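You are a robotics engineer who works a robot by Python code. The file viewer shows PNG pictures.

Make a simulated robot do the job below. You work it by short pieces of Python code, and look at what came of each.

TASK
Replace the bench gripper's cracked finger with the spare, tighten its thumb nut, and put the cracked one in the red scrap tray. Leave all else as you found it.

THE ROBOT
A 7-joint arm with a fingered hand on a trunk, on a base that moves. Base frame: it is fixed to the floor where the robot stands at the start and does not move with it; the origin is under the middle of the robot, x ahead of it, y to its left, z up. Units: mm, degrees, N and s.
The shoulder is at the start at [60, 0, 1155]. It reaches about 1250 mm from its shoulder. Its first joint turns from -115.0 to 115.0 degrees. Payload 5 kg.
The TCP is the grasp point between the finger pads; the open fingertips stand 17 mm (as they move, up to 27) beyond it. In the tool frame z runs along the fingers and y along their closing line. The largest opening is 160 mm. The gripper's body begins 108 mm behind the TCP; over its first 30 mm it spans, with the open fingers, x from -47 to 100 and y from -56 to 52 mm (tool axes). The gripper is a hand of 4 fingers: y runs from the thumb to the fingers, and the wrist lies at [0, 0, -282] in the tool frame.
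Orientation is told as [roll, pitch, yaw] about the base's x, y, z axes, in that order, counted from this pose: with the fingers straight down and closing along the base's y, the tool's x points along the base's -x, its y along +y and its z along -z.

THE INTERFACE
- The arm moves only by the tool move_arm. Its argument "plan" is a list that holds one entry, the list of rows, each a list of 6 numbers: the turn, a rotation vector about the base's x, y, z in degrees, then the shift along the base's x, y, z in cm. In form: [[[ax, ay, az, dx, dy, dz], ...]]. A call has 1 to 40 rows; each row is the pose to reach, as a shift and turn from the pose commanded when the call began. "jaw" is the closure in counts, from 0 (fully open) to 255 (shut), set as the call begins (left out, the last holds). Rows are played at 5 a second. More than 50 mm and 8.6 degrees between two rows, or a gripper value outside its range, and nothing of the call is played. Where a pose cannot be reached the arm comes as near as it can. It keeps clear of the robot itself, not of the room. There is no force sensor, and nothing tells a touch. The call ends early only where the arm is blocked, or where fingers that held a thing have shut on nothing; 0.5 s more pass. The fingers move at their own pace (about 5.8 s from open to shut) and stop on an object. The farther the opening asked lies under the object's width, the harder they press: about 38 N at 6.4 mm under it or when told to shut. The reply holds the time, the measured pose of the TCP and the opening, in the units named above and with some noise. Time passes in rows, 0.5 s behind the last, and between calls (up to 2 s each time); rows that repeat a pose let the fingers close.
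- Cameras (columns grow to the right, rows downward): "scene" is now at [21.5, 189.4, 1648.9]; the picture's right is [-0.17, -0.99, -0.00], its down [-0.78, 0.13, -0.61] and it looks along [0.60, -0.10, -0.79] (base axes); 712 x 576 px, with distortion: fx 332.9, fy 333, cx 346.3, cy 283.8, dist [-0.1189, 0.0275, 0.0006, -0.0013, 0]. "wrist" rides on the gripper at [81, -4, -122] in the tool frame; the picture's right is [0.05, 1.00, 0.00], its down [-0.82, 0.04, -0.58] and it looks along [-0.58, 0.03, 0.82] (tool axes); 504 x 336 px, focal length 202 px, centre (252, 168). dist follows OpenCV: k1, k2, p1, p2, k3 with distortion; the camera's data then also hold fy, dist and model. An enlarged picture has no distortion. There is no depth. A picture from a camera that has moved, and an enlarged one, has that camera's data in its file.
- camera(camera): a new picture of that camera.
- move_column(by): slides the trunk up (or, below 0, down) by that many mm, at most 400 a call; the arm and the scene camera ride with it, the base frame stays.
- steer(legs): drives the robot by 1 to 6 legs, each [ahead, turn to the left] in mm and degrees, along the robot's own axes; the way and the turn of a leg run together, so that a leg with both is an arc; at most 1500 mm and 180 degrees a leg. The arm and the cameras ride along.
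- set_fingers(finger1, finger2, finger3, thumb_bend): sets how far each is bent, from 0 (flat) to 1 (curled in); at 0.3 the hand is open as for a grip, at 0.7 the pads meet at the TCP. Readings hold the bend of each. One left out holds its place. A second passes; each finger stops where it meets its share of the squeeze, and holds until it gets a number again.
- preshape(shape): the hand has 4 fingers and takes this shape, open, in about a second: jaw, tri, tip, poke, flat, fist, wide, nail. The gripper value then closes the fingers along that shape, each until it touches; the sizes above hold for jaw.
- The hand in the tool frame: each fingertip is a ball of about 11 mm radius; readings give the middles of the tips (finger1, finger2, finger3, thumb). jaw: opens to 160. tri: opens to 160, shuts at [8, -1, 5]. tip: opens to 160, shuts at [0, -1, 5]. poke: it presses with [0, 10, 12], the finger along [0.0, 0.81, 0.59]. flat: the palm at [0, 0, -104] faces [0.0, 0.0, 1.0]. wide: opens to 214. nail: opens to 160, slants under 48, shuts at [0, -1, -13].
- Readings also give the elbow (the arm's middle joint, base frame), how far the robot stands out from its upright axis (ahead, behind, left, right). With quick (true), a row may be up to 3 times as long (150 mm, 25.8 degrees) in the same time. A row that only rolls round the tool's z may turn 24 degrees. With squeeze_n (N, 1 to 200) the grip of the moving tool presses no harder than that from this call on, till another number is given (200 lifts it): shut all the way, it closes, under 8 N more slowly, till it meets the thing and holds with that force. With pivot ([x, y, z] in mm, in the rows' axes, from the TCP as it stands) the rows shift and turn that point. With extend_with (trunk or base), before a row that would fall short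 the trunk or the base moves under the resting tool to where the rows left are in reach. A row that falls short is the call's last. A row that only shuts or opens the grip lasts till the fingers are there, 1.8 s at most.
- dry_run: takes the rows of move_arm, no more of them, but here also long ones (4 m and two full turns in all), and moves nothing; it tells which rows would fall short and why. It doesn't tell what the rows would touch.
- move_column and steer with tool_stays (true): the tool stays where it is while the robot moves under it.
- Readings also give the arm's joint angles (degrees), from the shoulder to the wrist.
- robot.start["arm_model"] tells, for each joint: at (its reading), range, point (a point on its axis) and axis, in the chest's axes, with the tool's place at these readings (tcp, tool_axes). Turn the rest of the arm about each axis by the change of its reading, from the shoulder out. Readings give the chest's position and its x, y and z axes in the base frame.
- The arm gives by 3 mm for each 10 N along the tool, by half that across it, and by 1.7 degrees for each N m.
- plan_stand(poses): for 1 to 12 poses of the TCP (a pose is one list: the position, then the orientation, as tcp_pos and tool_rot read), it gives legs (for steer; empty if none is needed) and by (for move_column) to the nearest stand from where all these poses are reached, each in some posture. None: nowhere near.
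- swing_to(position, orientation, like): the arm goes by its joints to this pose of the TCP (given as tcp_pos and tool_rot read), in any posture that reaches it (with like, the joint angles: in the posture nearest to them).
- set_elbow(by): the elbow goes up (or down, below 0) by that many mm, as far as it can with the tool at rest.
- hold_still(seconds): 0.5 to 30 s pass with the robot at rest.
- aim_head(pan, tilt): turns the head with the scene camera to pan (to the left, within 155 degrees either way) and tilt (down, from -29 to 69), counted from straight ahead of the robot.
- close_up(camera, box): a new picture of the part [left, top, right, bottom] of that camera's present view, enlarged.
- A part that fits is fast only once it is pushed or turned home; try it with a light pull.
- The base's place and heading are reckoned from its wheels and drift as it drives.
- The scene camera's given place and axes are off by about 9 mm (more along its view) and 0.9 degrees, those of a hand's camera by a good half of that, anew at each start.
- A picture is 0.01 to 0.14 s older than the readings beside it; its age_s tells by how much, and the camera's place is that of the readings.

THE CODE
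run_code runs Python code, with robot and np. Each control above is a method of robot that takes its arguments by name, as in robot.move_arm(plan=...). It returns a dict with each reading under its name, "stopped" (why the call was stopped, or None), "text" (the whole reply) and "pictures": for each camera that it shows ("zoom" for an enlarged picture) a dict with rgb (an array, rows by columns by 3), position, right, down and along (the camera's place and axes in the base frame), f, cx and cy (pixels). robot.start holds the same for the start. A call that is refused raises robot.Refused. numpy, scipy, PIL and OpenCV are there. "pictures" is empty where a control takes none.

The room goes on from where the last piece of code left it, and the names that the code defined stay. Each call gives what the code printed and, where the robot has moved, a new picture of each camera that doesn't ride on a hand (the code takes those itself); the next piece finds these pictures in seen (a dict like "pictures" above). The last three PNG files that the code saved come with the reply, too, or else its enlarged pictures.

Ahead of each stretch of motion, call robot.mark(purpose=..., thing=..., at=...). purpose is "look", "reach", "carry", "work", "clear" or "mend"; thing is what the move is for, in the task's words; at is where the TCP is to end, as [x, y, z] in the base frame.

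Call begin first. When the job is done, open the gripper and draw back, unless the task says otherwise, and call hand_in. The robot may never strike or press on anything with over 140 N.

Request:
begin()

```text
The code runs in /workdir/runs/start0.
t: 0.0
tcp_pos: [493.1, -407.0, 1145.2]
tool_rot: [-0.1, 0.0, -0.1]
grip_width: 160.2
shape: jaw
bend: [0.3, 0.3, 0.3, 0.3]
fingertips: [[29.6, 90.5, 7.0], [-0.2, 90.3, 6.7], [-30.1, 90.4, 7.3], [0.8, -91.9, 4.6]]
joint angles: [67.3, 17.3, 28.8, 105.1, -9.6, 59.9, -124.8]
elbow: [150.1, -160.6, 1620.6]
trunk travel left (down, up): [-510.0, 480.0]
robot x, y, heading: [3.3, 2.5, 0.0]
stands out: [558.0, 310.0, 350.0, 516.0]
chest position: [0.7, -0.5, 1154.5]
chest axes: [[1.0, 0.0, 0.0], [0.0, 1.0, 0.0001], [0.0, -0.0001, 1.0]]
head pan, tilt: [-9.5, 52.3]
at 0 s; pictures: scene
```

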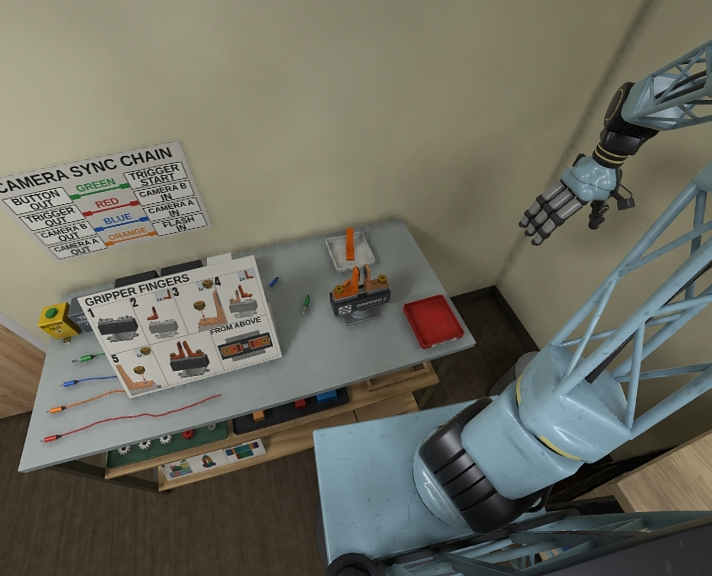

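```python
from PIL import Image
import json
def save(p,name):
    Image.fromarray(np.asarray(p['rgb']).astype('uint8')).save(name)
r=robot.close_up(camera='scene',box=[70,245,290,405]); save(r['pictures']['zoom'],'a.png')
print(r['text'])
print({k:v for k,v in r['pictures']['zoom'].items() if k!='rgb'}, r['pictures']['zoom']['rgb'].shape)
r=robot.close_up(camera='scene',box=[305,220,425,330]); save(r['pictures']['zoom'],'b.png'); z0=r['pictures']['zoom']
print(robot.start['arm_model'])
print({k:v for k,v in robot.start['pictures']['scene'].items() if k!='rgb'})
```

```text
2.90 times; it has an f, cx and cy of its own
{'position': array([  21.5,  189.4, 1648.9]), 'right': array([-1.650e-01, -9.863e-01, -1.000e-04]), 'down': array([-0.7808,  0.1307, -0.6109]), 'along': array([ 0.6026, -0.1008, -0.7917]), 'f': 964.5, 'cx': 875.8, 'cy': 157.6, 'age_s': 0.042} (577, 712, 3)
{'at': [67.27, 17.26, 28.8, 105.14, -9.57, 59.93, -124.76], 'range': [[-112.0, 112.0], [-18.0, 155.0], [-147.0, 147.0], [2.0, 147.0], [-164.0, 164.0], [-115.0, 115.0], [-172.0, 172.0]], 'point': [[60.0, 0.1, -99.9], [59.9, 0.1, 0.1], [77.1, -40.9, 143.1], [150.3, -161.8, 465.6], [268.6, -252.6, 428.7], [491.4, -407.4, 271.9], [491.4, -407.5, 201.9]], 'axis': [[0.0, -0.0001, -1.0], [0.9224, 0.3863, 0.0], [0.1146, -0.2736, 0.955], [0.6306, 0.7629, 0.1429], [0.711, -0.494, -0.5004], [0.5701, 0.8216, -0.0011], [0.0, -0.0014, -1.0]], 'slides': [False, False, False, False, False, False, False], 'tcp': [491.4, -407.8, -9.8], 'tool_axes': [[-1.0, 0.0, 0.0], [0.0, 1.0, -0.0014], [0.0, -0.0014, -1.0]]}
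{'position': array([  21.5,  189.4, 1648.9]), 'right': array([-1.650e-01, -9.863e-01, -1.000e-04]), 'down': array([-0.7808,  0.1307, -0.6109]), 'along': array([ 0.6026, -0.1008, -0.7917]), 'f': 332.9, 'cx': 346.3, 'cy': 283.8, 'fy': 333.0, 'dist': array([-0.1189,  0.0275,  0.0006, -0.0013,  0.    ]), 'model': 'radial', 'age_s': 0.042}
at 0 s; pictures: a.png, b.png
```

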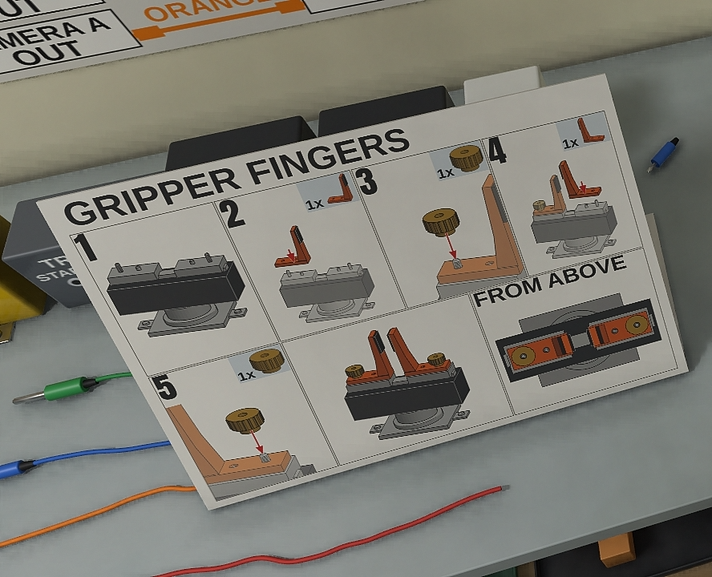

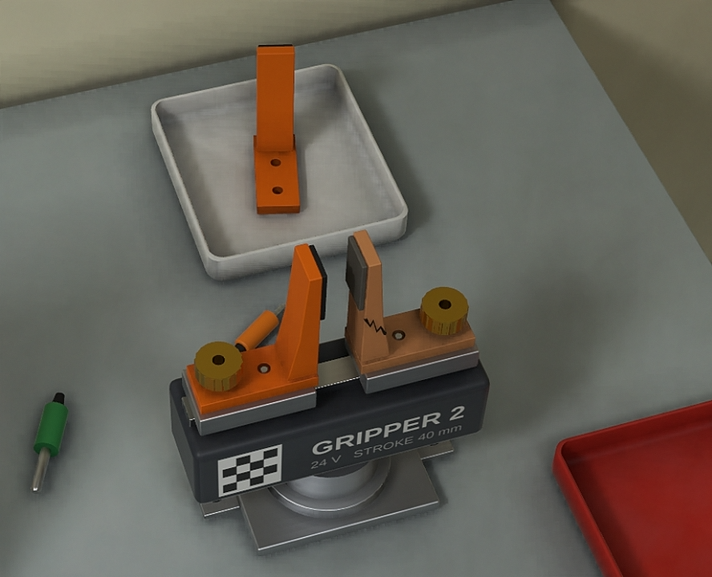

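```python
r=robot.close_up(camera='scene',box=[135,265,275,345]); save(r['pictures']['zoom'],'a.png')
r=robot.close_up(camera='scene',box=[150,315,285,385]); save(r['pictures']['zoom'],'b.png')
r=robot.close_up(camera='scene',box=[345,255,405,305]); save(r['pictures']['zoom'],'c.png'); print(r['text'])
```

```text
11.49 times; it has an f, cx and cy of its own
at 0 s; pictures: a.png, b.png, c.png
```

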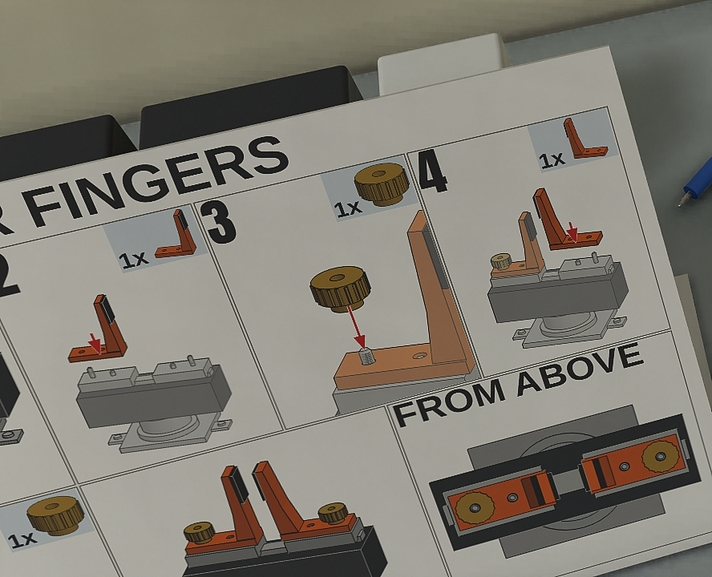

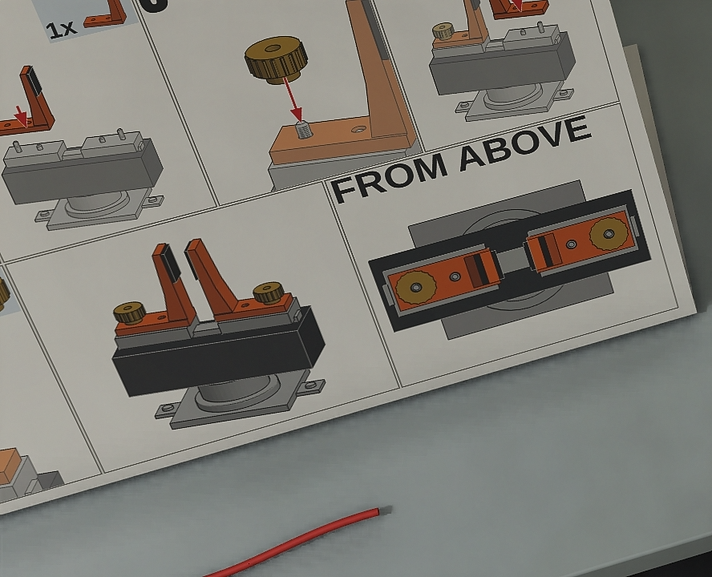

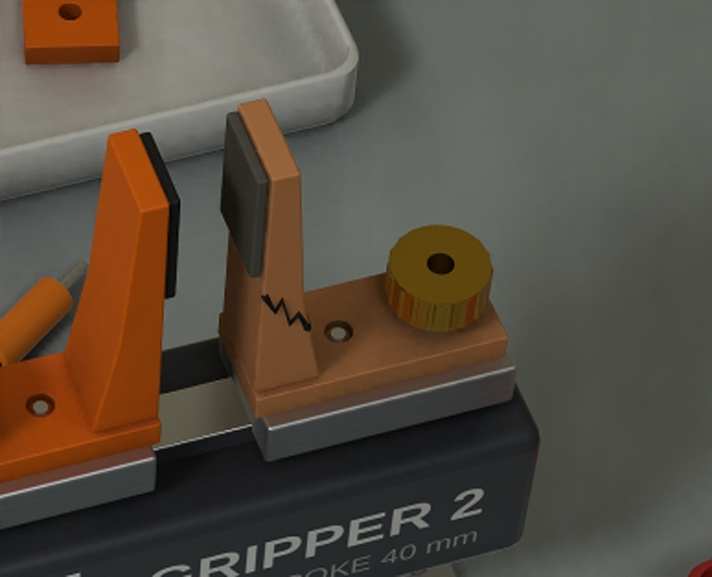

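```python
r=robot.camera(camera='wrist'); w0=r['pictures']['wrist']; save(w0,'a.png')
print({k:v for k,v in w0.items() if k!='rgb'}); print(r.keys())
```

```text
{'position': array([ 409. , -412.2, 1266.1]), 'right': array([-5.140e-02,  9.987e-01, -1.000e-04]), 'down': array([0.8145, 0.042 , 0.5786]), 'along': array([ 0.5777,  0.0297, -0.8157]), 'f': 202.0, 'cx': 252.0, 'cy': 168.0, 'age_s': 0.036}
dict_keys(['stopped', 'text', 'taken', 'pictures'])
at 0 s; pictures: a.png
```

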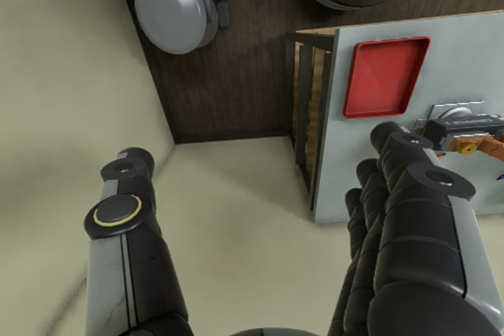

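```python
import cv2
def ray(p,u,v):
    if 'dist' in p and p['dist'] is not None:
        K=np.array([[p['f'],0,p['cx']],[0,p.get('fy',p['f']),p['cy']],[0,0,1]])
        x,y=cv2.undistortPointsIter(np.array([[[u,v]]],float),K,np.array(p['dist'],float),None,None,(3,100,1e-9))[0,0]
    else:
        x=(u-p['cx'])/p['f']; y=(v-p['cy'])/p.get('fy',p['f'])
    d=np.array(p['along'])+x*np.array(p['right'])+y*np.array(p['down'])
    return np.array(p['position'],float), d/np.linalg.norm(d)
def proj(p,X):
    X=np.atleast_2d(X)-np.array(p['position'])
    c=np.c_[X@p['right'],X@p['down'],X@p['along']]
    if 'dist' in p and p['dist'] is not None:
        K=np.array([[p['f'],0,p['cx']],[0,p.get('fy',p['f']),p['cy']],[0,0,1]])
        return cv2.projectPoints(c,np.zeros(3),np.zeros(3),K,np.array(p['dist'],float))[0][:,0]
    return np.c_[p['cx']+p['f']*c[:,0]/c[:,2],p['cy']+p.get('fy',p['f'])*c[:,1]/c[:,2]]
def tri(*obs):
    A=np.zeros((3,3));b=np.zeros(3);R=[]
    for p,u,v in obs:
        o,d=ray(p,u,v);M=np.eye(3)-np.outer(d,d);A+=M;b+=M@o;R.append((o,M))
    X=np.linalg.solve(A,b)
    return X.round(1),[round(float(np.linalg.norm(M@(X-o))),1) for o,M in R]
def onz(p,u,v,z):
    o,d=ray(p,u,v);return (o+d*(z-o[2])/d[2]).round(1)
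def zoom(cam,box,name=None):
    r=robot.close_up(camera=cam,box=[int(b) for b in box]);p=r['pictures']['zoom']
    if name: save(p,name)
    return p
wz0=zoom('wrist',[404,90,504,180],'a.png')
wz1=zoom('wrist',[325,20,455,130],'b.png')
z1=zoom('scene',[385,280,485,360],'c.png')
```

```text
at 0 s; pictures: a.png, b.png, c.png
```

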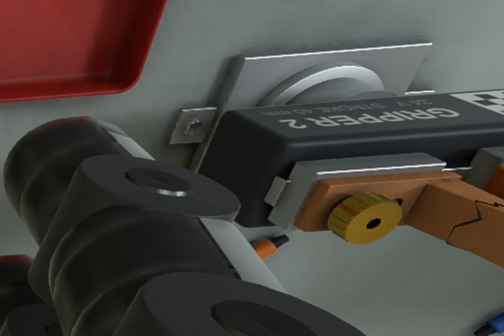

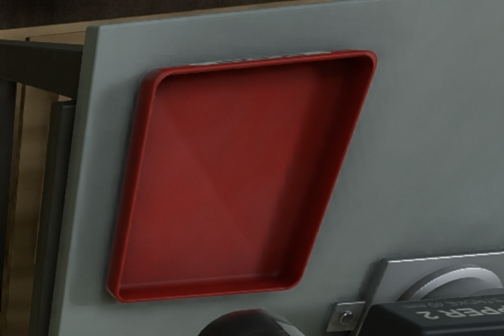

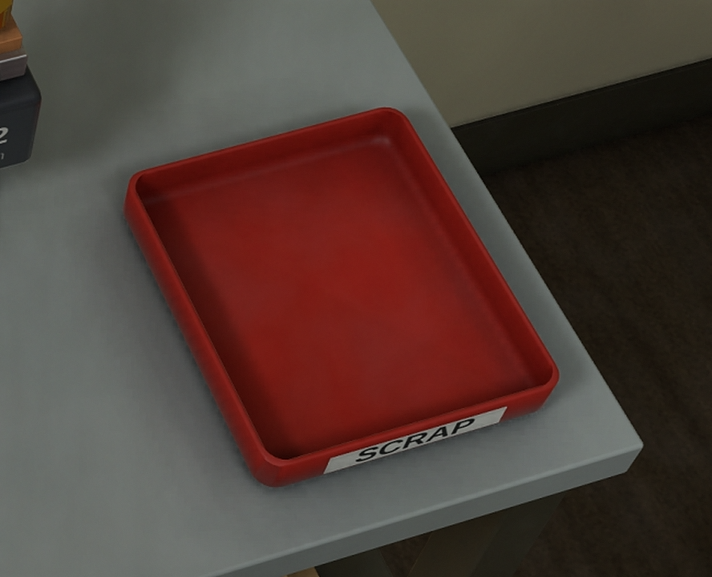

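```python
print('nut',tri((z0,445,304),(wz0,373.5,223.5)))
print('bench corner',tri((z1,642,446),(wz1,99,27)))
print('tray near right',tri((z1,556,383),(wz1,150,72)))
print('tray near left',tri((z1,268,464),(wz1,376,53)))
print('tray far left',tri((z1,131,175),(wz1,298,288)))
print('tray far right',tri((z1,400,108),(wz1,112,300)))
print('base plate near right',tri((z0,441,499),(wz0,243,56)))
print('base plate near left',tri((z0,257,549),(wz0,433,43)))
print('finger heel near top',tri((z0,475,336),(wz0,331,180)))
```

```text
nut (array([572.6,  -2.3, 938.9]), [5.3, 5.3])
bench corner (array([ 400.3, -249.3,  801.5]), [7.3, 7.3])
tray near right (array([ 423. , -217. ,  820.9]), [5.3, 5.3])
tray near left (array([405.8, -87.7, 825.5]), [5.9, 5.9])
tray far left (array([546.1, -70.1, 833.1]), [6.7, 6.7])
tray far right (array([ 563.4, -198.7,  829.2]), [6.6, 6.6])
base plate near right (array([529.5,  -0. , 814.5]), [5.3, 5.3])
base plate near left (array([515.8, 108.7, 813.3]), [6.0, 6.0])
finger heel near top (array([559.9, -17.5, 921.6]), [3.7, 3.7])
at 0 s; pictures: none, as the robot has not moved
```

```python
h0=zoom('scene',[505,140,645,255],'a.png')
z2=zoom('scene',[322,222,382,274],'b.png')
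z3=zoom('scene',[325,260,395,316],'c.png')
```

```text
at 0 s; pictures: a.png, b.png, c.png
```

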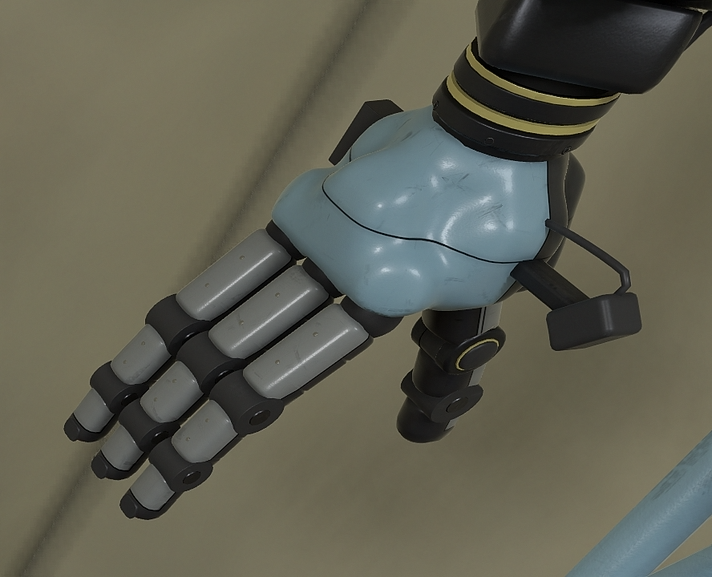

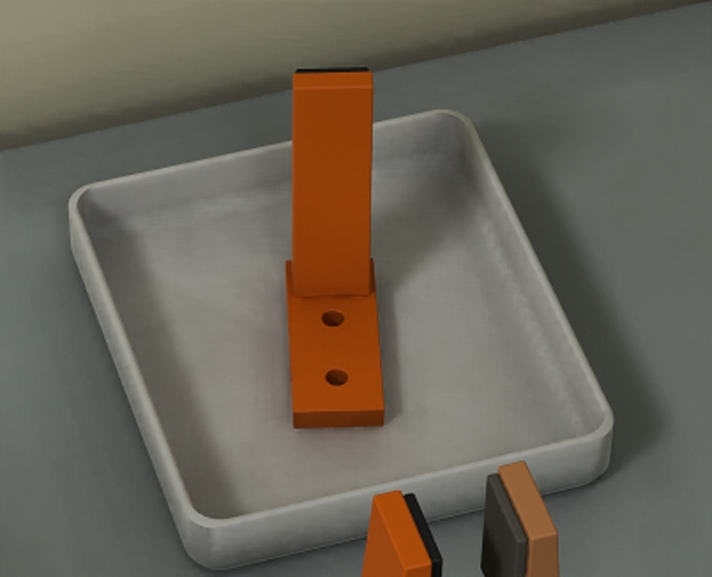

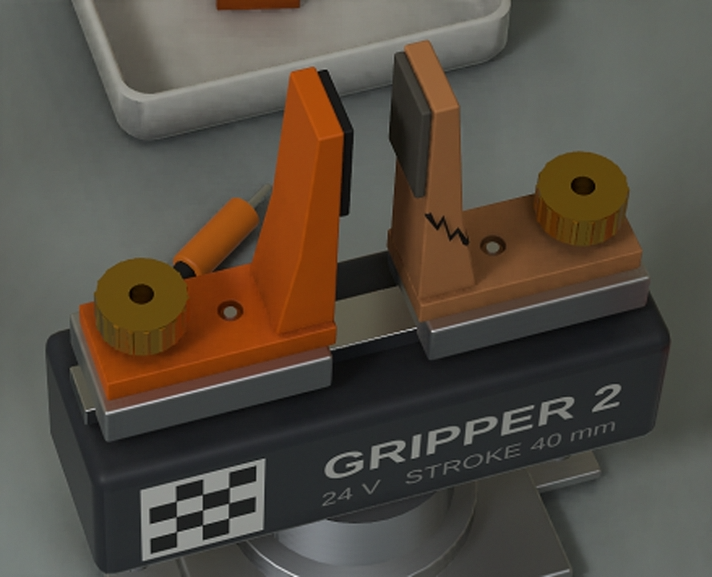

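```python
N1=onz(z3,582.5,185.5,939);N2=onz(z3,141.5,293.5,939)
print(N1,N2,np.linalg.norm(N1-N2))
a=(N2-N1)/np.linalg.norm(N2-N1); b=np.array([a[1],-a[0],0]); print(a,np.degrees(np.arctan2(-a[0],a[1])))
def onpl(p,u,v,P,n):
    o,d=ray(p,u,v);return o+d*((P-o)@n)/(d@n)
def loc(X): return np.array([(X-N1)@a,(X-N1)@b,X[2]]).round(1)
for n,uv in dict(dowelR=(492.5,244),dowelL=(230.5,310)).items(): print(n,loc(onpl(z3,*uv,N1,b)))
for z in (921,):
  for n,uv in dict(heelnear=(641,251),toenear=(421,308),heelLnear=(109,381),heelLfar=(80,305),toeLnear=(336,328),upnear=(476,286),upLnear=(277,334),upLfar=(251,267)).items(): print(n,loc(onz(z3,*uv,z)))
for z in (985,990,995):
  print(z,[loc(onz(z3,*uv,z)) for uv in [(430,40),(459,107),(434,113),(405,45),(290,71),(318,140),(343,134)]])
print('nut edges',loc(onz(z3,536,188,939)),loc(onz(z3,629,184,939)))
for z in (815,):
  print([onz(z2,*uv,z) for uv in [(333,318),(336.5,377),(293,412),(384,410),(286,261),(374,259)]])
print([onz(z2,*uv,885) for uv in [(293,89),(373,87),(294,73),(371,71)]])
print([onz(z2,*uv,825) for uv in [(75,188),(462,110),(612,430),(200,525)]])
```

```text
[565.9  -1.7 939. ] [549.6 120.9 939. ] 123.6788179115567
[-0.13179298  0.99127726  0.        ] 7.573214086806298
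dowelR [ 24.6  -0.  922.6]
dowelL [ 99.2  -0.  922. ]
heelnear [-13.7 -13.  921. ]
toenear [ 49.8 -13.7 921. ]
heelLnear [136.6 -12.2 921. ]
heelLfar [137.1  14.2 921. ]
toeLnear [ 73.8 -13.3 921. ]
upnear [ 33.2 -11.  921. ]
upLnear [ 89.5 -10.5 921. ]
upLfar [ 89.4  13.  921. ]
985 [array([ 37.6,  23.9, 985. ]), array([3.80e+01, 1.00e-01, 9.85e+02]), array([4.48e+01, 1.00e-01, 9.85e+02]), array([ 44.3,  24.1, 985. ]), array([ 75.7,  24.4, 985. ]), array([7.60e+01, 3.00e-01, 9.85e+02]), array([6.93e+01, 3.00e-01, 9.85e+02])]
990 [array([ 39.2,  19.7, 990. ]), array([ 39.6,  -3.7, 990. ]), array([ 46.4,  -3.7, 990. ]), array([ 46.,  20., 990.]), array([ 77.1,  20.3, 990. ]), array([ 77.3,  -3.5, 990. ]), array([ 70.7,  -3.5, 990. ])]
995 [array([ 40.9,  15.7, 995. ]), array([ 41.4,  -7.6, 995. ]), array([ 48. ,  -7.6, 995. ]), array([ 47.6,  16. , 995. ]), array([ 78.5,  16.3, 995. ]), array([ 78.8,  -7.4, 995. ]), array([ 72.1,  -7.5, 995. ])]
nut edges [ 12.2   2.8 939. ] [-12.2  -3.1 939. ]
[array([796.4,  46.9, 815. ]), array([771.8,  50.1, 815. ]), array([759.8,  65.7, 815. ]), array([756. ,  38.2, 815. ]), array([823. ,  57.3, 815. ]), array([819.3,  29.8, 815. ])]
[array([826.1,  54.6, 885. ]), array([823. ,  30.7, 885. ]), array([832.9,  53.1, 885. ]), array([829.9,  30.1, 885. ])]
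[array([856. , 119.5, 825. ]), array([870.6,  -8.1, 825. ]), array([728.1, -25.9, 825. ]), array([711.6, 101.4, 825. ])]
at 0 s; pictures: none, as the robot has not moved
```

```python
from scipy.spatial.transform import Rotation as Rot
for i in range(3):
    p=robot.camera(camera='wrist')['pictures']['wrist'];print(p['position'],p['right'],p['along'])
print({k:v for k,v in robot.start.items() if k not in('pictures','arm_model','text')})
cur=np.array([492.5,-407.5,1145.])
def row(P,yaw): return [0,0,float(yaw)]+list(map(float,(np.array(P)-cur)/10))
print(robot.dry_run(plan=[[row([566,-2,1050],-127),row([566,-2,945],-127),row([566,-2,945],-37),row([620,-120,950],0),row([620,-120,830],0),row([620,-120,1050],30),row([560,42,1050],97),row([560,42,990],97)]]))
```

```text
[ 409.  -412.2 1266.1] [-5.140e-02  9.987e-01 -1.000e-04] [ 0.5777  0.0297 -0.8157]
[ 409.  -412.2 1266.1] [-5.140e-02  9.987e-01 -1.000e-04] [ 0.5777  0.0297 -0.8157]
[ 409.  -412.2 1266.1] [-5.140e-02  9.987e-01 -1.000e-04] [ 0.5777  0.0297 -0.8157]
{'stopped': None, 't': 0.0, 'tcp_pos': [493.1, -407.0, 1145.2], 'tool_rot': [-0.1, 0.0, -0.1], 'grip_width': 160.2, 'shape': 'jaw', 'bend': [0.3, 0.3, 0.3, 0.3], 'fingertips': [[29.6, 90.5, 7.0], [-0.2, 90.3, 6.7], [-30.1, 90.4, 7.3], [0.8, -91.9, 4.6]], 'joint angles': [67.3, 17.3, 28.8, 105.1, -9.6, 59.9, -124.8], 'elbow': [150.1, -160.6, 1620.6], 'trunk travel left (down, up)': [-510.0, 480.0], 'robot x, y, heading': [3.3, 2.5, 0.0], 'stands out': [558.0, 310.0, 350.0, 516.0], 'chest position': [0.7, -0.5, 1154.5], 'chest axes': [[1.0, 0.0, 0.0], [0.0, 1.0, 0.0001], [0.0, -0.0001, 1.0]], 'head pan, tilt': [-9.5, 52.3]}
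{'stopped': None, 'text': 'every row is in reach\nfingertips at the last pose, as now bent (base frame): [[473.0, 1.0, 983.0], [470.0, 31.0, 983.0], [466.0, 60.0, 983.0], [650.0, 53.0, 986.0]]', 'every row is in reach': '', 'fingertips at the last pose, as now bent (base frame)': [[473.0, 1.0, 983.0], [470.0, 31.0, 983.0], [466.0, 60.0, 983.0], [650.0, 53.0, 986.0]], 'pictures': {}}
at 0 s; pictures: scene
```

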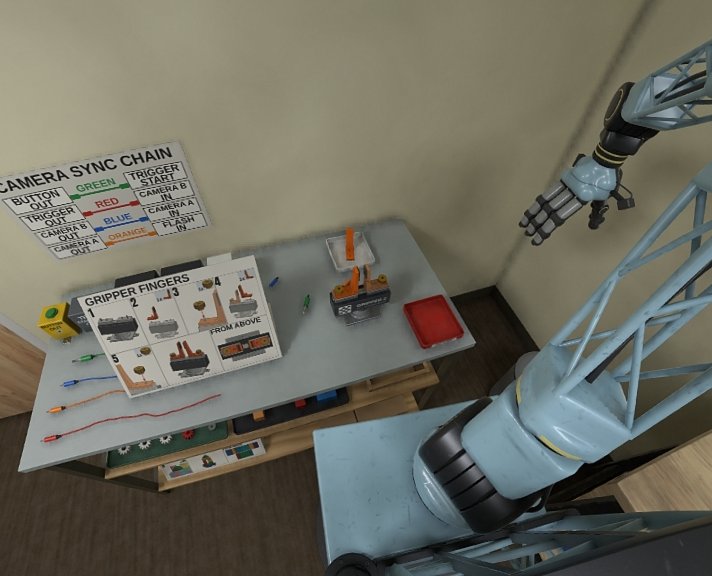

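```python
R0=np.diag([-1.,1,-1])
CP=np.array([492.3,-407.8,1144.8]); CR=Rot.identity()   # commanded pose
LOG=[]; LAST=robot.start
def Ry(yaw): return yaw if isinstance(yaw,Rot) else Rot.from_euler('z',yaw,degrees=True)
def jawc(w): return int(round(np.clip(255*(1-w/160),0,255)))
def show(r):
    print('stopped',r['stopped'],'| t',r.get('t'),'| tcp',r.get('tcp_pos'),r.get('tool_rot'),'| cmd',CP.round(2),CR.as_euler('xyz',degrees=True).round(2),'| w',r.get('grip_width'),'| tips',r.get('fingertips'),'| bend',r.get('bend'),'| q',r.get('joint angles'),'| chest',r.get('chest position'))
def play(poses,verbose=True,**kw):
    global CP,CR,LAST
    rows=[[float(x) for x in np.r_[(Ry(R)*CR.inv()).as_rotvec(degrees=True),(np.array(P,float)-CP)/10]] for P,R in poses]
    r=robot.move_arm(plan=[rows],**kw)
    CP=np.array(poses[-1][0],float);CR=Ry(poses[-1][1]);LAST=r
    LOG.append((CP.copy(),CR,{k:v for k,v in r.items() if k!='pictures'}))
    if verbose or r['stopped']: show(r)
    if r['stopped']: print(r['text'])
    return r
def path(wps,step=35,astep=7.5,ease=True,rnd=0):
    # wps: list of (P,rot); polyline with rounded corners and eased ends
    Ps=[CP.copy()]+[np.array(p,float) for p,_ in wps];Rs=[CR]+[Ry(r) for _,r in wps]
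    V=[np.zeros(3)]
    L=[max(np.linalg.norm(Ps[i+1]-Ps[i])/step,np.degrees((Rs[i+1]*Rs[i].inv()).magnitude())/astep,1e-6) for i in range(len(wps))]
    S=np.r_[0,np.cumsum(L)];T=S[-1]
    def at(s):
        s=np.clip(s,0,T);i=min(np.searchsorted(S,s,side='right')-1,len(L)-1);f=(s-S[i])/L[i]
        return Ps[i]+f*(Ps[i+1]-Ps[i]),Rot.from_rotvec(f*(Rs[i+1]*Rs[i].inv()).as_rotvec())*Rs[i]
    if ease and T>2:
        n=int(np.ceil(T+1));w=np.ones(n);w[0]=w[-1]=.5
    else:
        n=int(np.ceil(T-1e-9));w=np.ones(max(n,1))
    ss=np.cumsum(w)/w.sum()*T;out=[]
    for s in ss:
        P,R=at(s);h=min(rnd,s,T-s)
        if h>0: P=np.mean([at(s+d)[0] for d in np.linspace(-h,h,9)],0)
        out.append((P,R))
    return out
def go(wps,step=35,astep=7.5,rnd=0,**kw): return play(path(wps,step,astep,rnd=rnd),**kw)
def wrist(name=None):
    p=robot.camera(camera='wrist')['pictures']['wrist'];p['CP']=CP.copy();p['CR']=CR
    if name: save(p,name)
    return p
def wzoom(X,half,name=None):
    p=wrist();u,v=proj(p,X)[0];hv=half*2/3
    u=np.clip(u,half,504-half);v=np.clip(v,hv,336-hv)
    z=zoom('wrist',[round(u-half),round(v-hv),round(u+half),round(v+hv)],name);z['CP']=CP.copy();z['CR']=CR;z['rd']=LOG[-1][2]
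    return z
def szoom(X,half,name=None):
    p=robot.camera(camera='scene')['pictures']['scene'];u,v=proj(p,X)[0];hv=half*.8
    return zoom('scene',[round(u-half),round(v-hv),round(u+half),round(v+hv)],name)
robot.mark(purpose='reach',thing='thumb nut of the cracked finger',at=[566,-2,945])
r=robot.preshape(shape='tip');show(r)
r=go([([530,-140,1095],-25)],jaw=jawc(45))
print(r['text'],r['pictures'].keys())
w1=wrist('a.png'); w1z=wzoom([560,40,945],63,'b.png')
```

```text
stopped None | t 0.9 | tcp [493.1, -407.0, 1145.2] [-0.1, 0.0, -0.1] | cmd [ 492.3 -407.8 1144.8] [0. 0. 0.] | w 160.2 | tips [[30.3, 123.7, -14.1], [-0.2, 90.3, 6.7], [-29.7, 124.4, -14.5], [0.2, -92.7, 3.9]] | bend [0.02, 0.3, 0.02, 0.25] | q [67.3, 17.3, 28.8, 105.1, -9.6, 59.9, -124.8] | chest [0.7, -0.5, 1154.5]
stopped None | t 3.2 | tcp [529.2, -140.3, 1095.0] [-0.1, 0.1, -24.9] | cmd [ 530. -140. 1095.] [  0.   0. -25.] | w 52.9 | tips [[30.3, 123.7, -14.1], [-0.1, 33.2, 6.2], [-29.7, 124.4, -14.5], [0.2, -42.2, 4.7]] | bend [0.02, 0.59, 0.02, 0.55] | q [46.1, 9.2, 32.0, 122.7, -6.5, 49.7, -75.1] | chest [0.6, -0.5, 1154.5]
t: 3.2
tcp_pos: [529.2, -140.3, 1095.0]
tool_rot: [-0.1, 0.1, -24.9]
grip_width: 52.9
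shape: tip
bend: [0.02, 0.59, 0.02, 0.55]
fingertips: [[30.3, 123.7, -14.1], [-0.1, 33.2, 6.2], [-29.7, 124.4, -14.5], [0.2, -42.2, 4.7]]
joint angles: [46.1, 9.2, 32.0, 122.7, -6.5, 49.7, -75.1]
elbow: [158.3, -68.7, 1639.4]
joints allow a turn about the tool's z of: [250.0, -160.0]
trunk travel left (down, up): [-510.0, 480.0]
robot x, y, heading: [3.3, 2.5, 0.0]
stands out: [625.0, 310.0, 350.0, 350.0]
chest position: [0.6, -0.5, 1154.5]
chest axes: [[1.0, -0.0001, 0.0], [0.0001, 1.0, 0.0001], [0.0, -0.0001, 1.0]]
head pan, tilt: [-9.5, 52.3] dict_keys([])
at 3 s; pictures: scene, a.png, b.png
```

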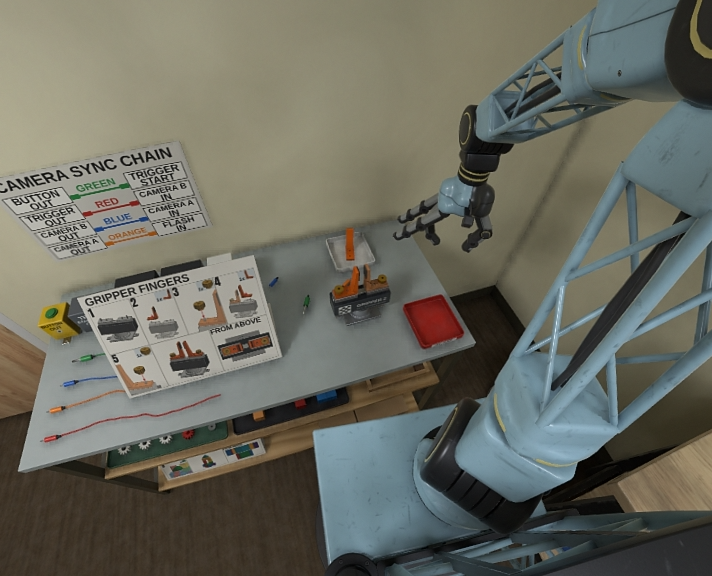

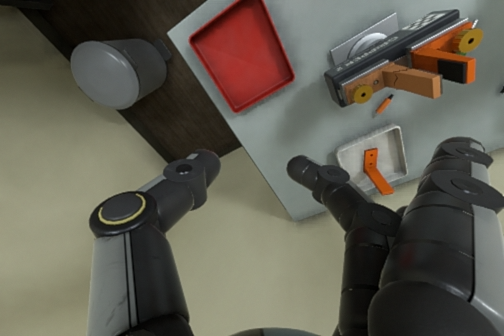

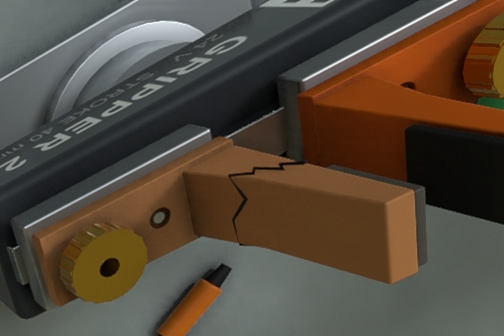

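```python
w1a=zoom('wrist',[415,10,499,66],'a.png')
w1b=zoom('wrist',[330,135,426,199],'b.png')
h1=zoom('scene',[390,170,500,258],'c.png')
print(tri((w1z,109.5,267),(wz0,373.5,223.5)),tri((w1z,109.5,267),(z3,582.5,185.5)))
print(w1['position'],w1a['position'])
```

```text
(array([576.5,  -1.5, 941.7]), [0.4, 0.4]) (array([574.2,  -1.6, 935.3]), [4.7, 4.7])
[ 451.5 -110.  1216.8] [ 451.5 -110.  1216.8]
at 3 s; pictures: a.png, b.png, c.png
```

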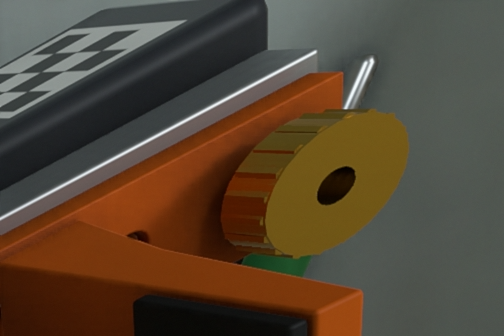

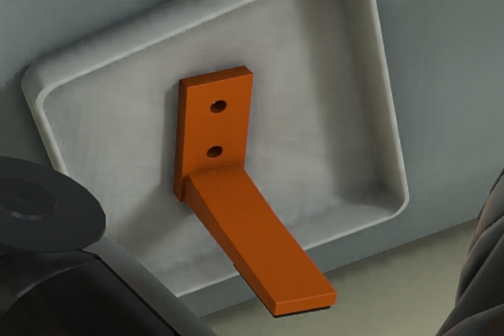

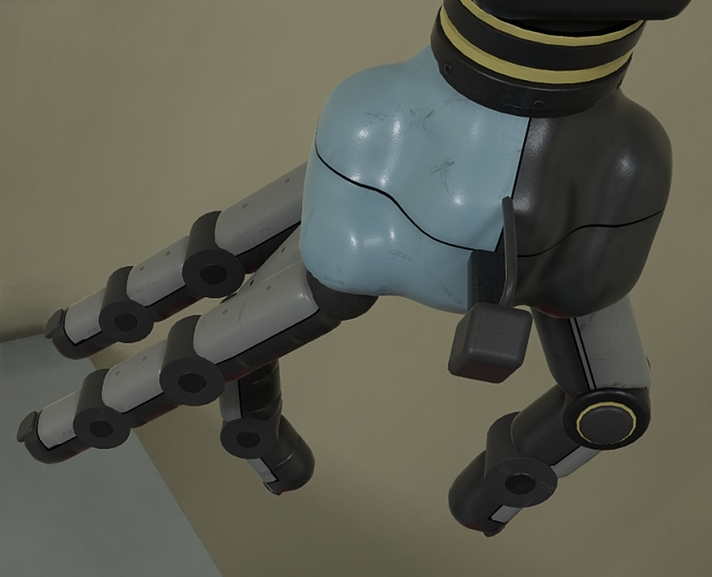

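```python
w1f=wrist('a.png')
w1t=zoom('wrist',[70,130,250,250],'b.png')
w1g=zoom('wrist',[260,130,440,250],'c.png')
```

```text
at 3 s; pictures: a.png, b.png, c.png
```

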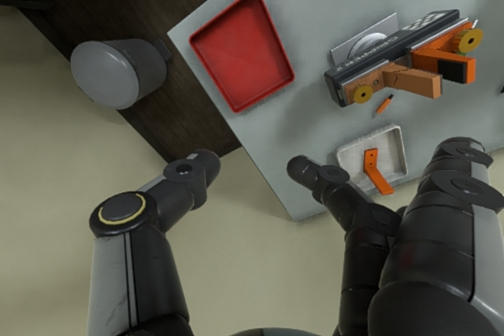

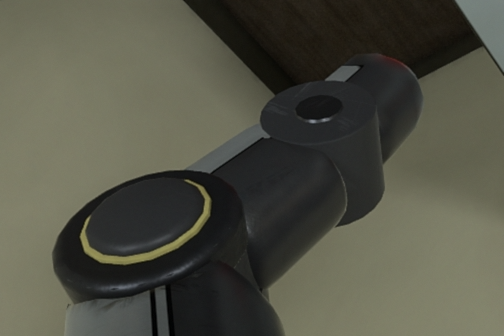

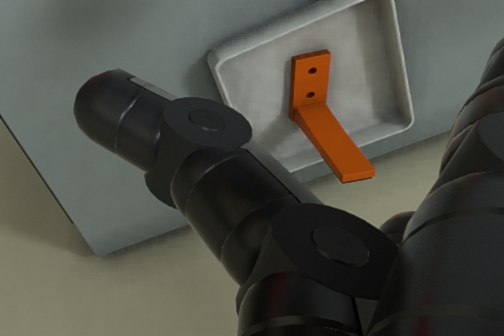

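```python
def Rt(R): return R.as_matrix()@R0
def totool(X,P=None,R=None):
    P=CP if P is None else P;R=CR if R is None else R
    return (np.array(X)-P)@Rt(R)
def fromtool(x,P=None,R=None):
    P=CP if P is None else P;R=CR if R is None else R
    return P+np.array(x)@Rt(R).T
def ontoolx(p,u,v,x): return totool(onpl(p,u,v,fromtool([x,0,0]),Rt(CR)[:,0])).round(1)
print('cam in tool',totool(w1['position']),Rt(CR).T@w1['right'],Rt(CR).T@w1['along'])
for n,p,uv,x in [('th tip',w1t,(384,92),0),('th dip',w1t,(319,108),14),('th dip out',w1t,(261,122),14),('th pip',w1t,(146,220),17),('th pip out',w1t,(53,255),13),('f tip',w1g,(112,108),0),('f dip',w1g,(206,120),13),('f dip out',w1g,(252,133),13),('f pip',w1g,(340,245),14),('f pip out',w1g,(399,262),14)]:
    print(n,ontoolx(p,*uv,x))
print('scene:')
for n,uv,x in [('th dip',(520,483),14),('th pip',(606,424),17),('f dip',(248,440),13),('f1 dip',(101,428),43),('f1 pip',(192,382),44),('f3 dip',(126,323),-17),('f3 pip',(213,274),-16)]:
    print(n,ontoolx(h1,*uv,x))
print(totool(tri((h1,520,483),(w1t,319,108))[0]),totool(tri((h1,606,424),(w1t,146,220))[0]),totool(tri((h1,248,440),(w1g,206,120))[0]))
print('nutL',onz(w1a,336.5,185.5,941.7),'nutR',onz(w1z,109.5,267,941.7))
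print('spare',tri((w1b,218,106.5),(z2,336.5,377)),tri((w1b,214,151.5),(z2,333,318)))
print([onz(w1z,*uv,1002) for uv in [(388,201),(414,191),(417,272),(391,284)]])
```

```text
cam in tool [  83.82370913   -5.98629994 -121.8       ] [0.05172045 0.99871369 0.0015    ] [-0.57486084  0.02862901  0.8178    ]
th tip [  0.  -34.8   1.5]
th dip [ 14.  -42.1 -26. ]
th dip out [ 14.  -52.1 -31.6]
th pip [ 17.  -58.3 -61.1]
th pip out [ 13.  -71.3 -65.1]
f tip [-0.  33.5 -0.6]
f dip [ 13.   47.5 -22.5]
f dip out [ 13.   56.1 -26.5]
f pip [ 14.   57.9 -58. ]
f pip out [ 14.   66.  -61.2]
scene:
th dip [ 14.  -54.2 -18.2]
th pip [ 17.  -72.5 -55.3]
f dip [ 13.   44.3 -13.4]
f1 dip [ 43.   98.2 -33.6]
f1 pip [ 44.   70.3 -63.9]
f3 dip [-17.   98.2 -33.1]
f3 pip [-16.   70.6 -63.8]
[-13.66010618 -58.39847172   9.3       ] [ -8.83909202 -79.29363437 -35.4       ] [ 15.38550739  46.00843577 -20.1       ]
nutL [559.3 118.4 941.7] nutR [576.   -1.5 941.7]
spare (array([773.4,  51. , 820.4]), [4.8, 4.8]) (array([796.8,  47.7, 821.3]), [4.7, 4.7])
[array([ 557.9,   39.8, 1002. ]), array([ 557.7,   45.5, 1002. ]), array([ 579.9,   48.5, 1002. ]), array([ 580.8,   42.6, 1002. ])]
at 3 s; pictures: none, as the robot has not moved
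```

```python
robot.mark(purpose='reach',thing='thumb nut of the cracked finger',at=[576,-1,942])
r=go([([576,-1,1030],-124)],jaw=jawc(38),astep=8.3)
w2=wrist('a.png'); w2z=wzoom([576,5,942],63,'b.png'); w2t=zoom('wrist',[180,125,324,221],'c.png')
print('cam in tool',totool(w2['position']),Rt(CR).T@w2['right'],Rt(CR).T@w2['along'])
```

```text
stopped None | t 6.4 | tcp [575.2, -0.2, 1029.1] [-0.3, -0.1, -124.3] | cmd [ 5.76e+02 -1.00e+00  1.03e+03] [   0.    0. -124.] | w 37.3 | tips [[30.0, 123.1, -12.9], [0.4, 29.4, 6.7], [-29.7, 121.4, -12.8], [-0.3, -32.1, 4.6]] | bend [0.02, 0.6, 0.03, 0.61] | q [17.9, 16.3, 20.2, 122.3, -8.1, 43.0, 41.8] | chest [0.7, -0.2, 1154.0]
cam in tool [  80.21340531   -4.64968916 -121.8       ] [0.04628539 0.99889024 0.0061    ] [-0.57869293  0.02171311  0.8152    ]
at 6 s; pictures: scene, a.png, b.png, c.png
```

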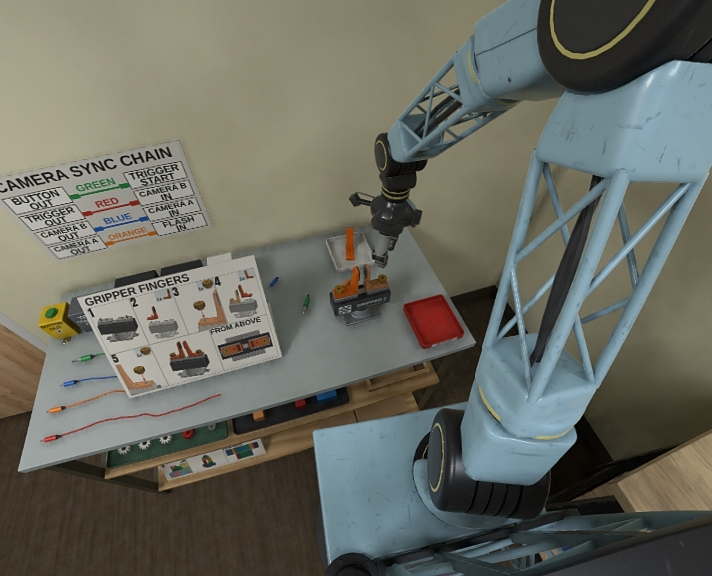

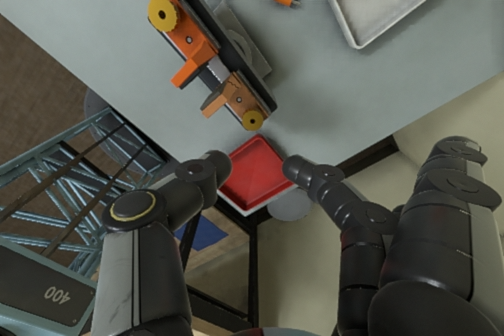

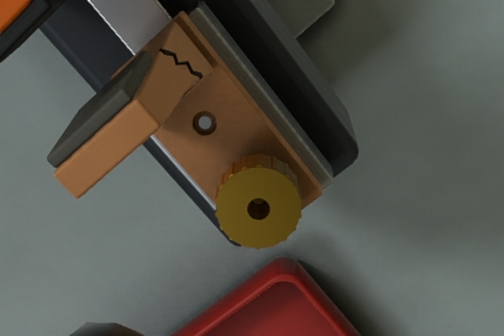

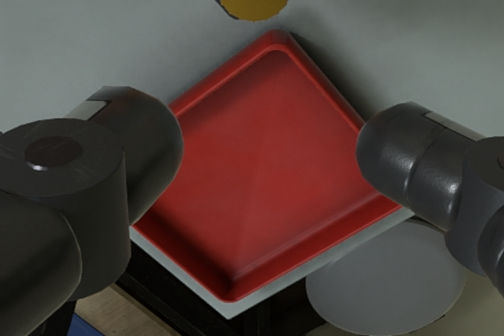

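```python
w2a=zoom('wrist',[130,0,214,56],'a.png')
w2b=zoom('wrist',[190,78,274,134],'b.png')
s2=szoom([570,10,985],50,'c.png')
print(tri((w1z,109.5,267),(wz0,373.5,223.5),(w2z,258.5,208.5)))
print(tri((w1z,161,217),(w2z,204,123)))
print(tri((w1z,388,201),(w2z,77,198)),tri((w1z,391,284),(w2z,160,126)))
```

```text
(array([574. ,  -4.1, 945.4]), [1.0, 1.9, 1.6])
(array([569.7,  19.6, 932.1]), [0.2, 0.2])
(array([ 556.6,   37. , 1005.4]), [0.6, 0.6]) (array([ 578.4,   39.7, 1006.1]), [0.1, 0.1])
at 6 s; pictures: a.png, b.png, c.png
```

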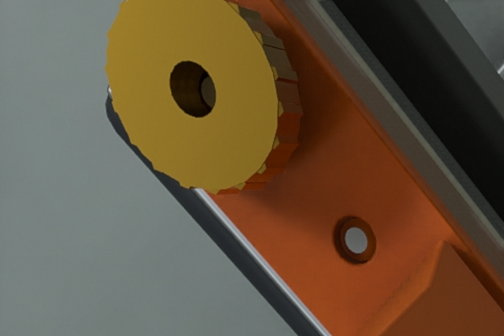

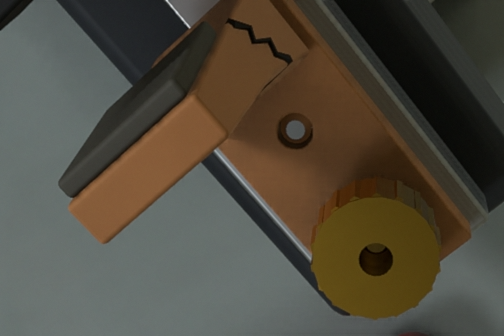

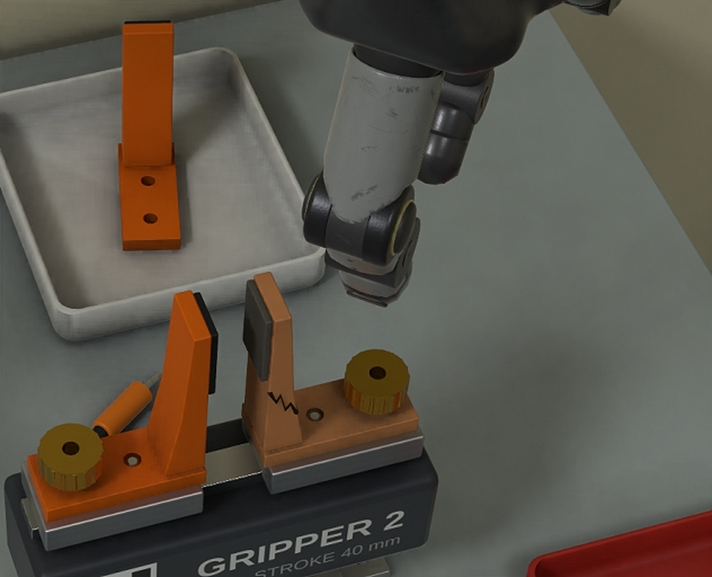

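```python
from scipy.optimize import least_squares
def axes(p): 
    M=np.c_[p['right'],p['down'],p['along']];U,_,Vt=np.linalg.svd(M);return U@Vt
def isw(p): return p['rgb'].shape[1]<600
rds=[(w0,robot.start),(w1,LOG[0][2]),(w2,LOG[1][2])]
Rs=[]
for p,rd in rds:
    R=Rt(Rot.from_euler('xyz',rd['tool_rot'],degrees=True));Rs.append(R.T@axes(p));print((p['position']-rd['tcp_pos'])@R,Rot.from_matrix(Rs[-1]).as_euler('xyz',degrees=True))
RC=Rot.from_matrix(Rs).mean().as_matrix(); TC=np.array([81.3,-4.3,-122.])
def corr(p,d):
    A=axes(p);q=dict(p);B=A@Rot.from_rotvec(d[3:6],degrees=True).as_matrix()
    q['position']=np.array(p['position'])+A@d[:3];q['right'],q['down'],q['along']=B.T;return q
def toolpose(p):
    R=axes(p)@RC.T;return np.array(p['position'])-R@TC,R
OBS=dict(
 nutR=[(wz0,373.5,223.5),(w1z,109.5,267),(w2b,375.7,259.3),(z3,582.5,185.5)],
 nutL=[(w1a,336.5,185.5),(w2a,192.5,89),(z3,141.5,293.5)],
 dowR=[(w1z,160.5,217),(w2b,294.5,131),(z3,492.5,244)],
 dowL=[(w2a,355,240),(z3,230.5,310)],
 topBN=[(w1z,388,201),(w2b,104,243),(z3,459,107)],
 topBF=[(w1z,391,284),(w2b,228,135),(z3,430,40)],
 topFN=[(w1z,414,191),(w2b,69,205),(z3,434,113)],
 topFF=[(w1z,417,272),(w2b,194,95),(z3,405,45)],
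 heelN=[(wz0,331,180),(w1z,47,240),(z3,641,251)],
 spS=[(w1b,218,106.5),(z2,336.5,377)],spD=[(w1b,214,151.5),(z2,333,318)],
 spT1=[(w1b,276,303),(z2,373,87)],spT2=[(w1b,337,291),(z2,293,89)],
 bench=[(z1,642,446),(wz1,99,27),(w1,167,33.5)],
 bpR=[(z0,441,499),(wz0,243,56),(w1,330.5,50)],bpL=[(z0,257,549),(wz0,433,43),(w1,396,12)],
)
tp=LOG[1][2]['fingertips']
SIL=[(w2t,tp[3],[(183,140),(178,118),(160,97),(178,165)]),(w2t,tp[1],[(356,150),(361,128),(378,110),(362,172)])]
def bundle(verbose=True,wsil=1):
    global DW,DS,PT
    names=list(OBS);x0=np.r_[np.zeros(12),np.concatenate([tri(*OBS[n])[0] for n in names])]
    def res(x,det=False):
        out=[x[:3]/3,x[3:6]/.4,x[6:9]/6,x[9:12]/.6];D={}
        for i,n in enumerate(names):
            X=x[12+3*i:15+3*i];D[n]=[]
            for p,u,v in OBS[n]:
                q=corr(p,x[:6] if isw(p) else x[6:12]);dist=np.linalg.norm(X-q['position'])
                e=(proj(q,X)[0]-[u,v])*((X-q['position'])@q['along'])/p['f']
                sig=np.hypot(.3,dist*np.hypot(1./p['f'],.001));out.append(e/sig);D[n].append(e.round(1).tolist())
        for p,t,uvs in SIL:
            P,R=toolpose(p);q=corr(p,x[:6]);C=P+R@np.array(t);e=[]
            for uv in uvs:
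                o,d=ray(q,*uv);e.append(np.linalg.norm(np.cross(C-o,d))-11)
            out.append(np.array(e)/.8*wsil);D['sil%d'%len(D)]=np.round(e,1)
        return D if det else np.concatenate(out)
    s=least_squares(res,x0,loss='soft_l1');DW=s.x[:6];DS=s.x[6:12];PT={n:s.x[12+3*i:15+3*i] for i,n in enumerate(names)}
    sd=np.sqrt(np.diag(np.linalg.inv(s.jac.T@s.jac)))
    print('DW',DW.round(2),sd[:6].round(2),'DS',DS.round(2),'sd first pt',sd[12:15].round(2))
    if verbose:
        for n,e in res(s.x,True).items(): print(n,PT[n].round(1) if n in PT else '',e)
bundle(False,0);print(PT['nutR'])
bundle()
def C(p): return corr(p,DW if isw(p) else DS)
```

```text
[  84.0907962    -5.55777625 -120.89048398] [-35.35326627   0.09490965  86.95242399]
[  83.44715928   -5.44336822 -121.64522741] [-3.52435327e+01  1.05353097e-02  8.71335761e+01]
[  79.76362876   -4.60104884 -122.81699344] [-3.53007923e+01 -4.76477886e-02  8.70484751e+01]
DW [-4.41 -4.2  -2.85  0.61  0.01 -0.14] [0.77 2.79 3.77 0.29 0.13 0.19] DS [-1.86  0.35  1.11 -0.07 -0.12 -0.4 ] sd first pt [0.63 0.84 5.6 ]
[5.69990489e+02 6.10161825e-01 9.33087527e+02]
DW [-5.35 -3.95 -4.86  0.72  0.03 -0.11] [0.57 1.01 1.76 0.25 0.13 0.19] DS [-3.16  0.81 -3.5  -0.1  -0.12 -0.41] sd first pt [0.53 0.68 1.85]
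nutR [569.5   1.6 932.8] [[-0.7, -0.8], [0.7, 0.1], [-0.0, 0.1], [0.3, -0.1]]
nutL [552.  125.9 932.5] [[0.0, 0.1], [-0.0, 0.0], [-0.1, 0.1]]
dowR [565.9  26.2 915.3] [[0.2, 0.1], [0.0, -0.0], [0.3, 0.5]]
dowL [555.6 101.2 915.3] [[0.0, 0.0], [-0.0, -0.0]]
topBN [551.7  43.8 994.8] [[-0.2, 0.4], [-0.3, -0.0], [-0.2, -0.0]]
topBF [574.9  46.8 994.8] [[0.1, -0.2], [0.1, 0.0], [-0.3, -0.0]]
topFN [551.2  50.2 994.5] [[0.1, -0.2], [0.1, -0.0], [0.0, -0.2]]
topFF [574.1  53.1 994.7] [[0.1, -0.2], [0.1, 0.0], [0.1, 0.1]]
heelN [557.9 -12.6 915.8] [[0.2, 2.4], [-0.6, -0.4], [-0.8, -0.2]]
spS [774.3  56.  809.8] [[0.0, 0.0], [0.0, 0.0]]
spD [799.2  52.9 809.4] [[0.0, 0.0], [0.0, 0.1]]
spT1 [816.2  38.9 890.1] [[-0.0, -0.1], [-0.0, -0.3]]
spT2 [819.8  62.5 889.2] [[-0.0, -0.0], [-0.0, -0.1]]
bench [ 394.6 -250.6  799.1] [[0.2, -0.1], [-0.0, -0.2], [1.7, 0.2]]
bpR [524.2   2.8 808.7] [[0.2, 0.8], [0.3, 0.3], [-0.2, 2.1]]
bpL [509.7 111.9 808.3] [[0.1, -0.3], [-0.2, -0.7], [2.1, 0.6]]
sil16  [0.6 0.7 0.8 0.7]
sil17  [ 0.4  0.  -0.6  0.6]
at 6 s; pictures: none, as the robot has not moved
```

```python
P,R=toolpose(w2);print('tool by camera',P,'cmd',CP)
off=CP-P
NUT=PT['nutR']+off;print(NUT)
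PIN=np.array([0,-1.2,0])
def tcp_for(xy,z,yaw,pin=None):
    pin=PIN if pin is None else pin
    return np.array([xy[0],xy[1],z])-Rt(Ry(yaw))@pin
robot.mark(purpose='reach',thing='thumb nut of the cracked finger',at=tcp_for(NUT,935,-124).tolist())
r=go([(tcp_for(NUT,1005,-124),-124),(tcp_for(NUT,952,-124),-124)],step=25)
w3=wrist('a.png'); w3z=zoom('wrist',[200,120,308,192],'b.png'); s3=szoom([570,10,950],35,'c.png')
print(proj(C(w3z),PT['nutR']),proj(C(w3z),PT['dowR']),toolpose(w3)[0])
```

```text
tool by camera [ 573.96193628   -1.22688478 1029.92429234] cmd [ 5.76e+02 -1.00e+00  1.03e+03]
[571.52432629   1.81828602 932.89750177]
stopped None | t 8.0 | tcp [570.9, 1.4, 951.6] [-0.4, -0.2, -124.2] | cmd [572.52   1.15 952.  ] [   0.    0. -124.] | w 37.8 | tips [[30.0, 123.1, -12.9], [-0.1, 29.9, 6.4], [-29.7, 121.4, -12.8], [-0.3, -32.1, 4.6]] | bend [0.02, 0.6, 0.03, 0.61] | q [16.0, 23.4, 18.6, 125.3, -13.2, 33.4, 46.4] | chest [0.6, -0.4, 1154.5]
[[265.06115304 170.99257497]] [[177.56844384  28.62701731]] [5.70321776e+02 8.84657855e-02 9.51160008e+02]
at 8 s; pictures: scene, a.png, b.png, c.png
```

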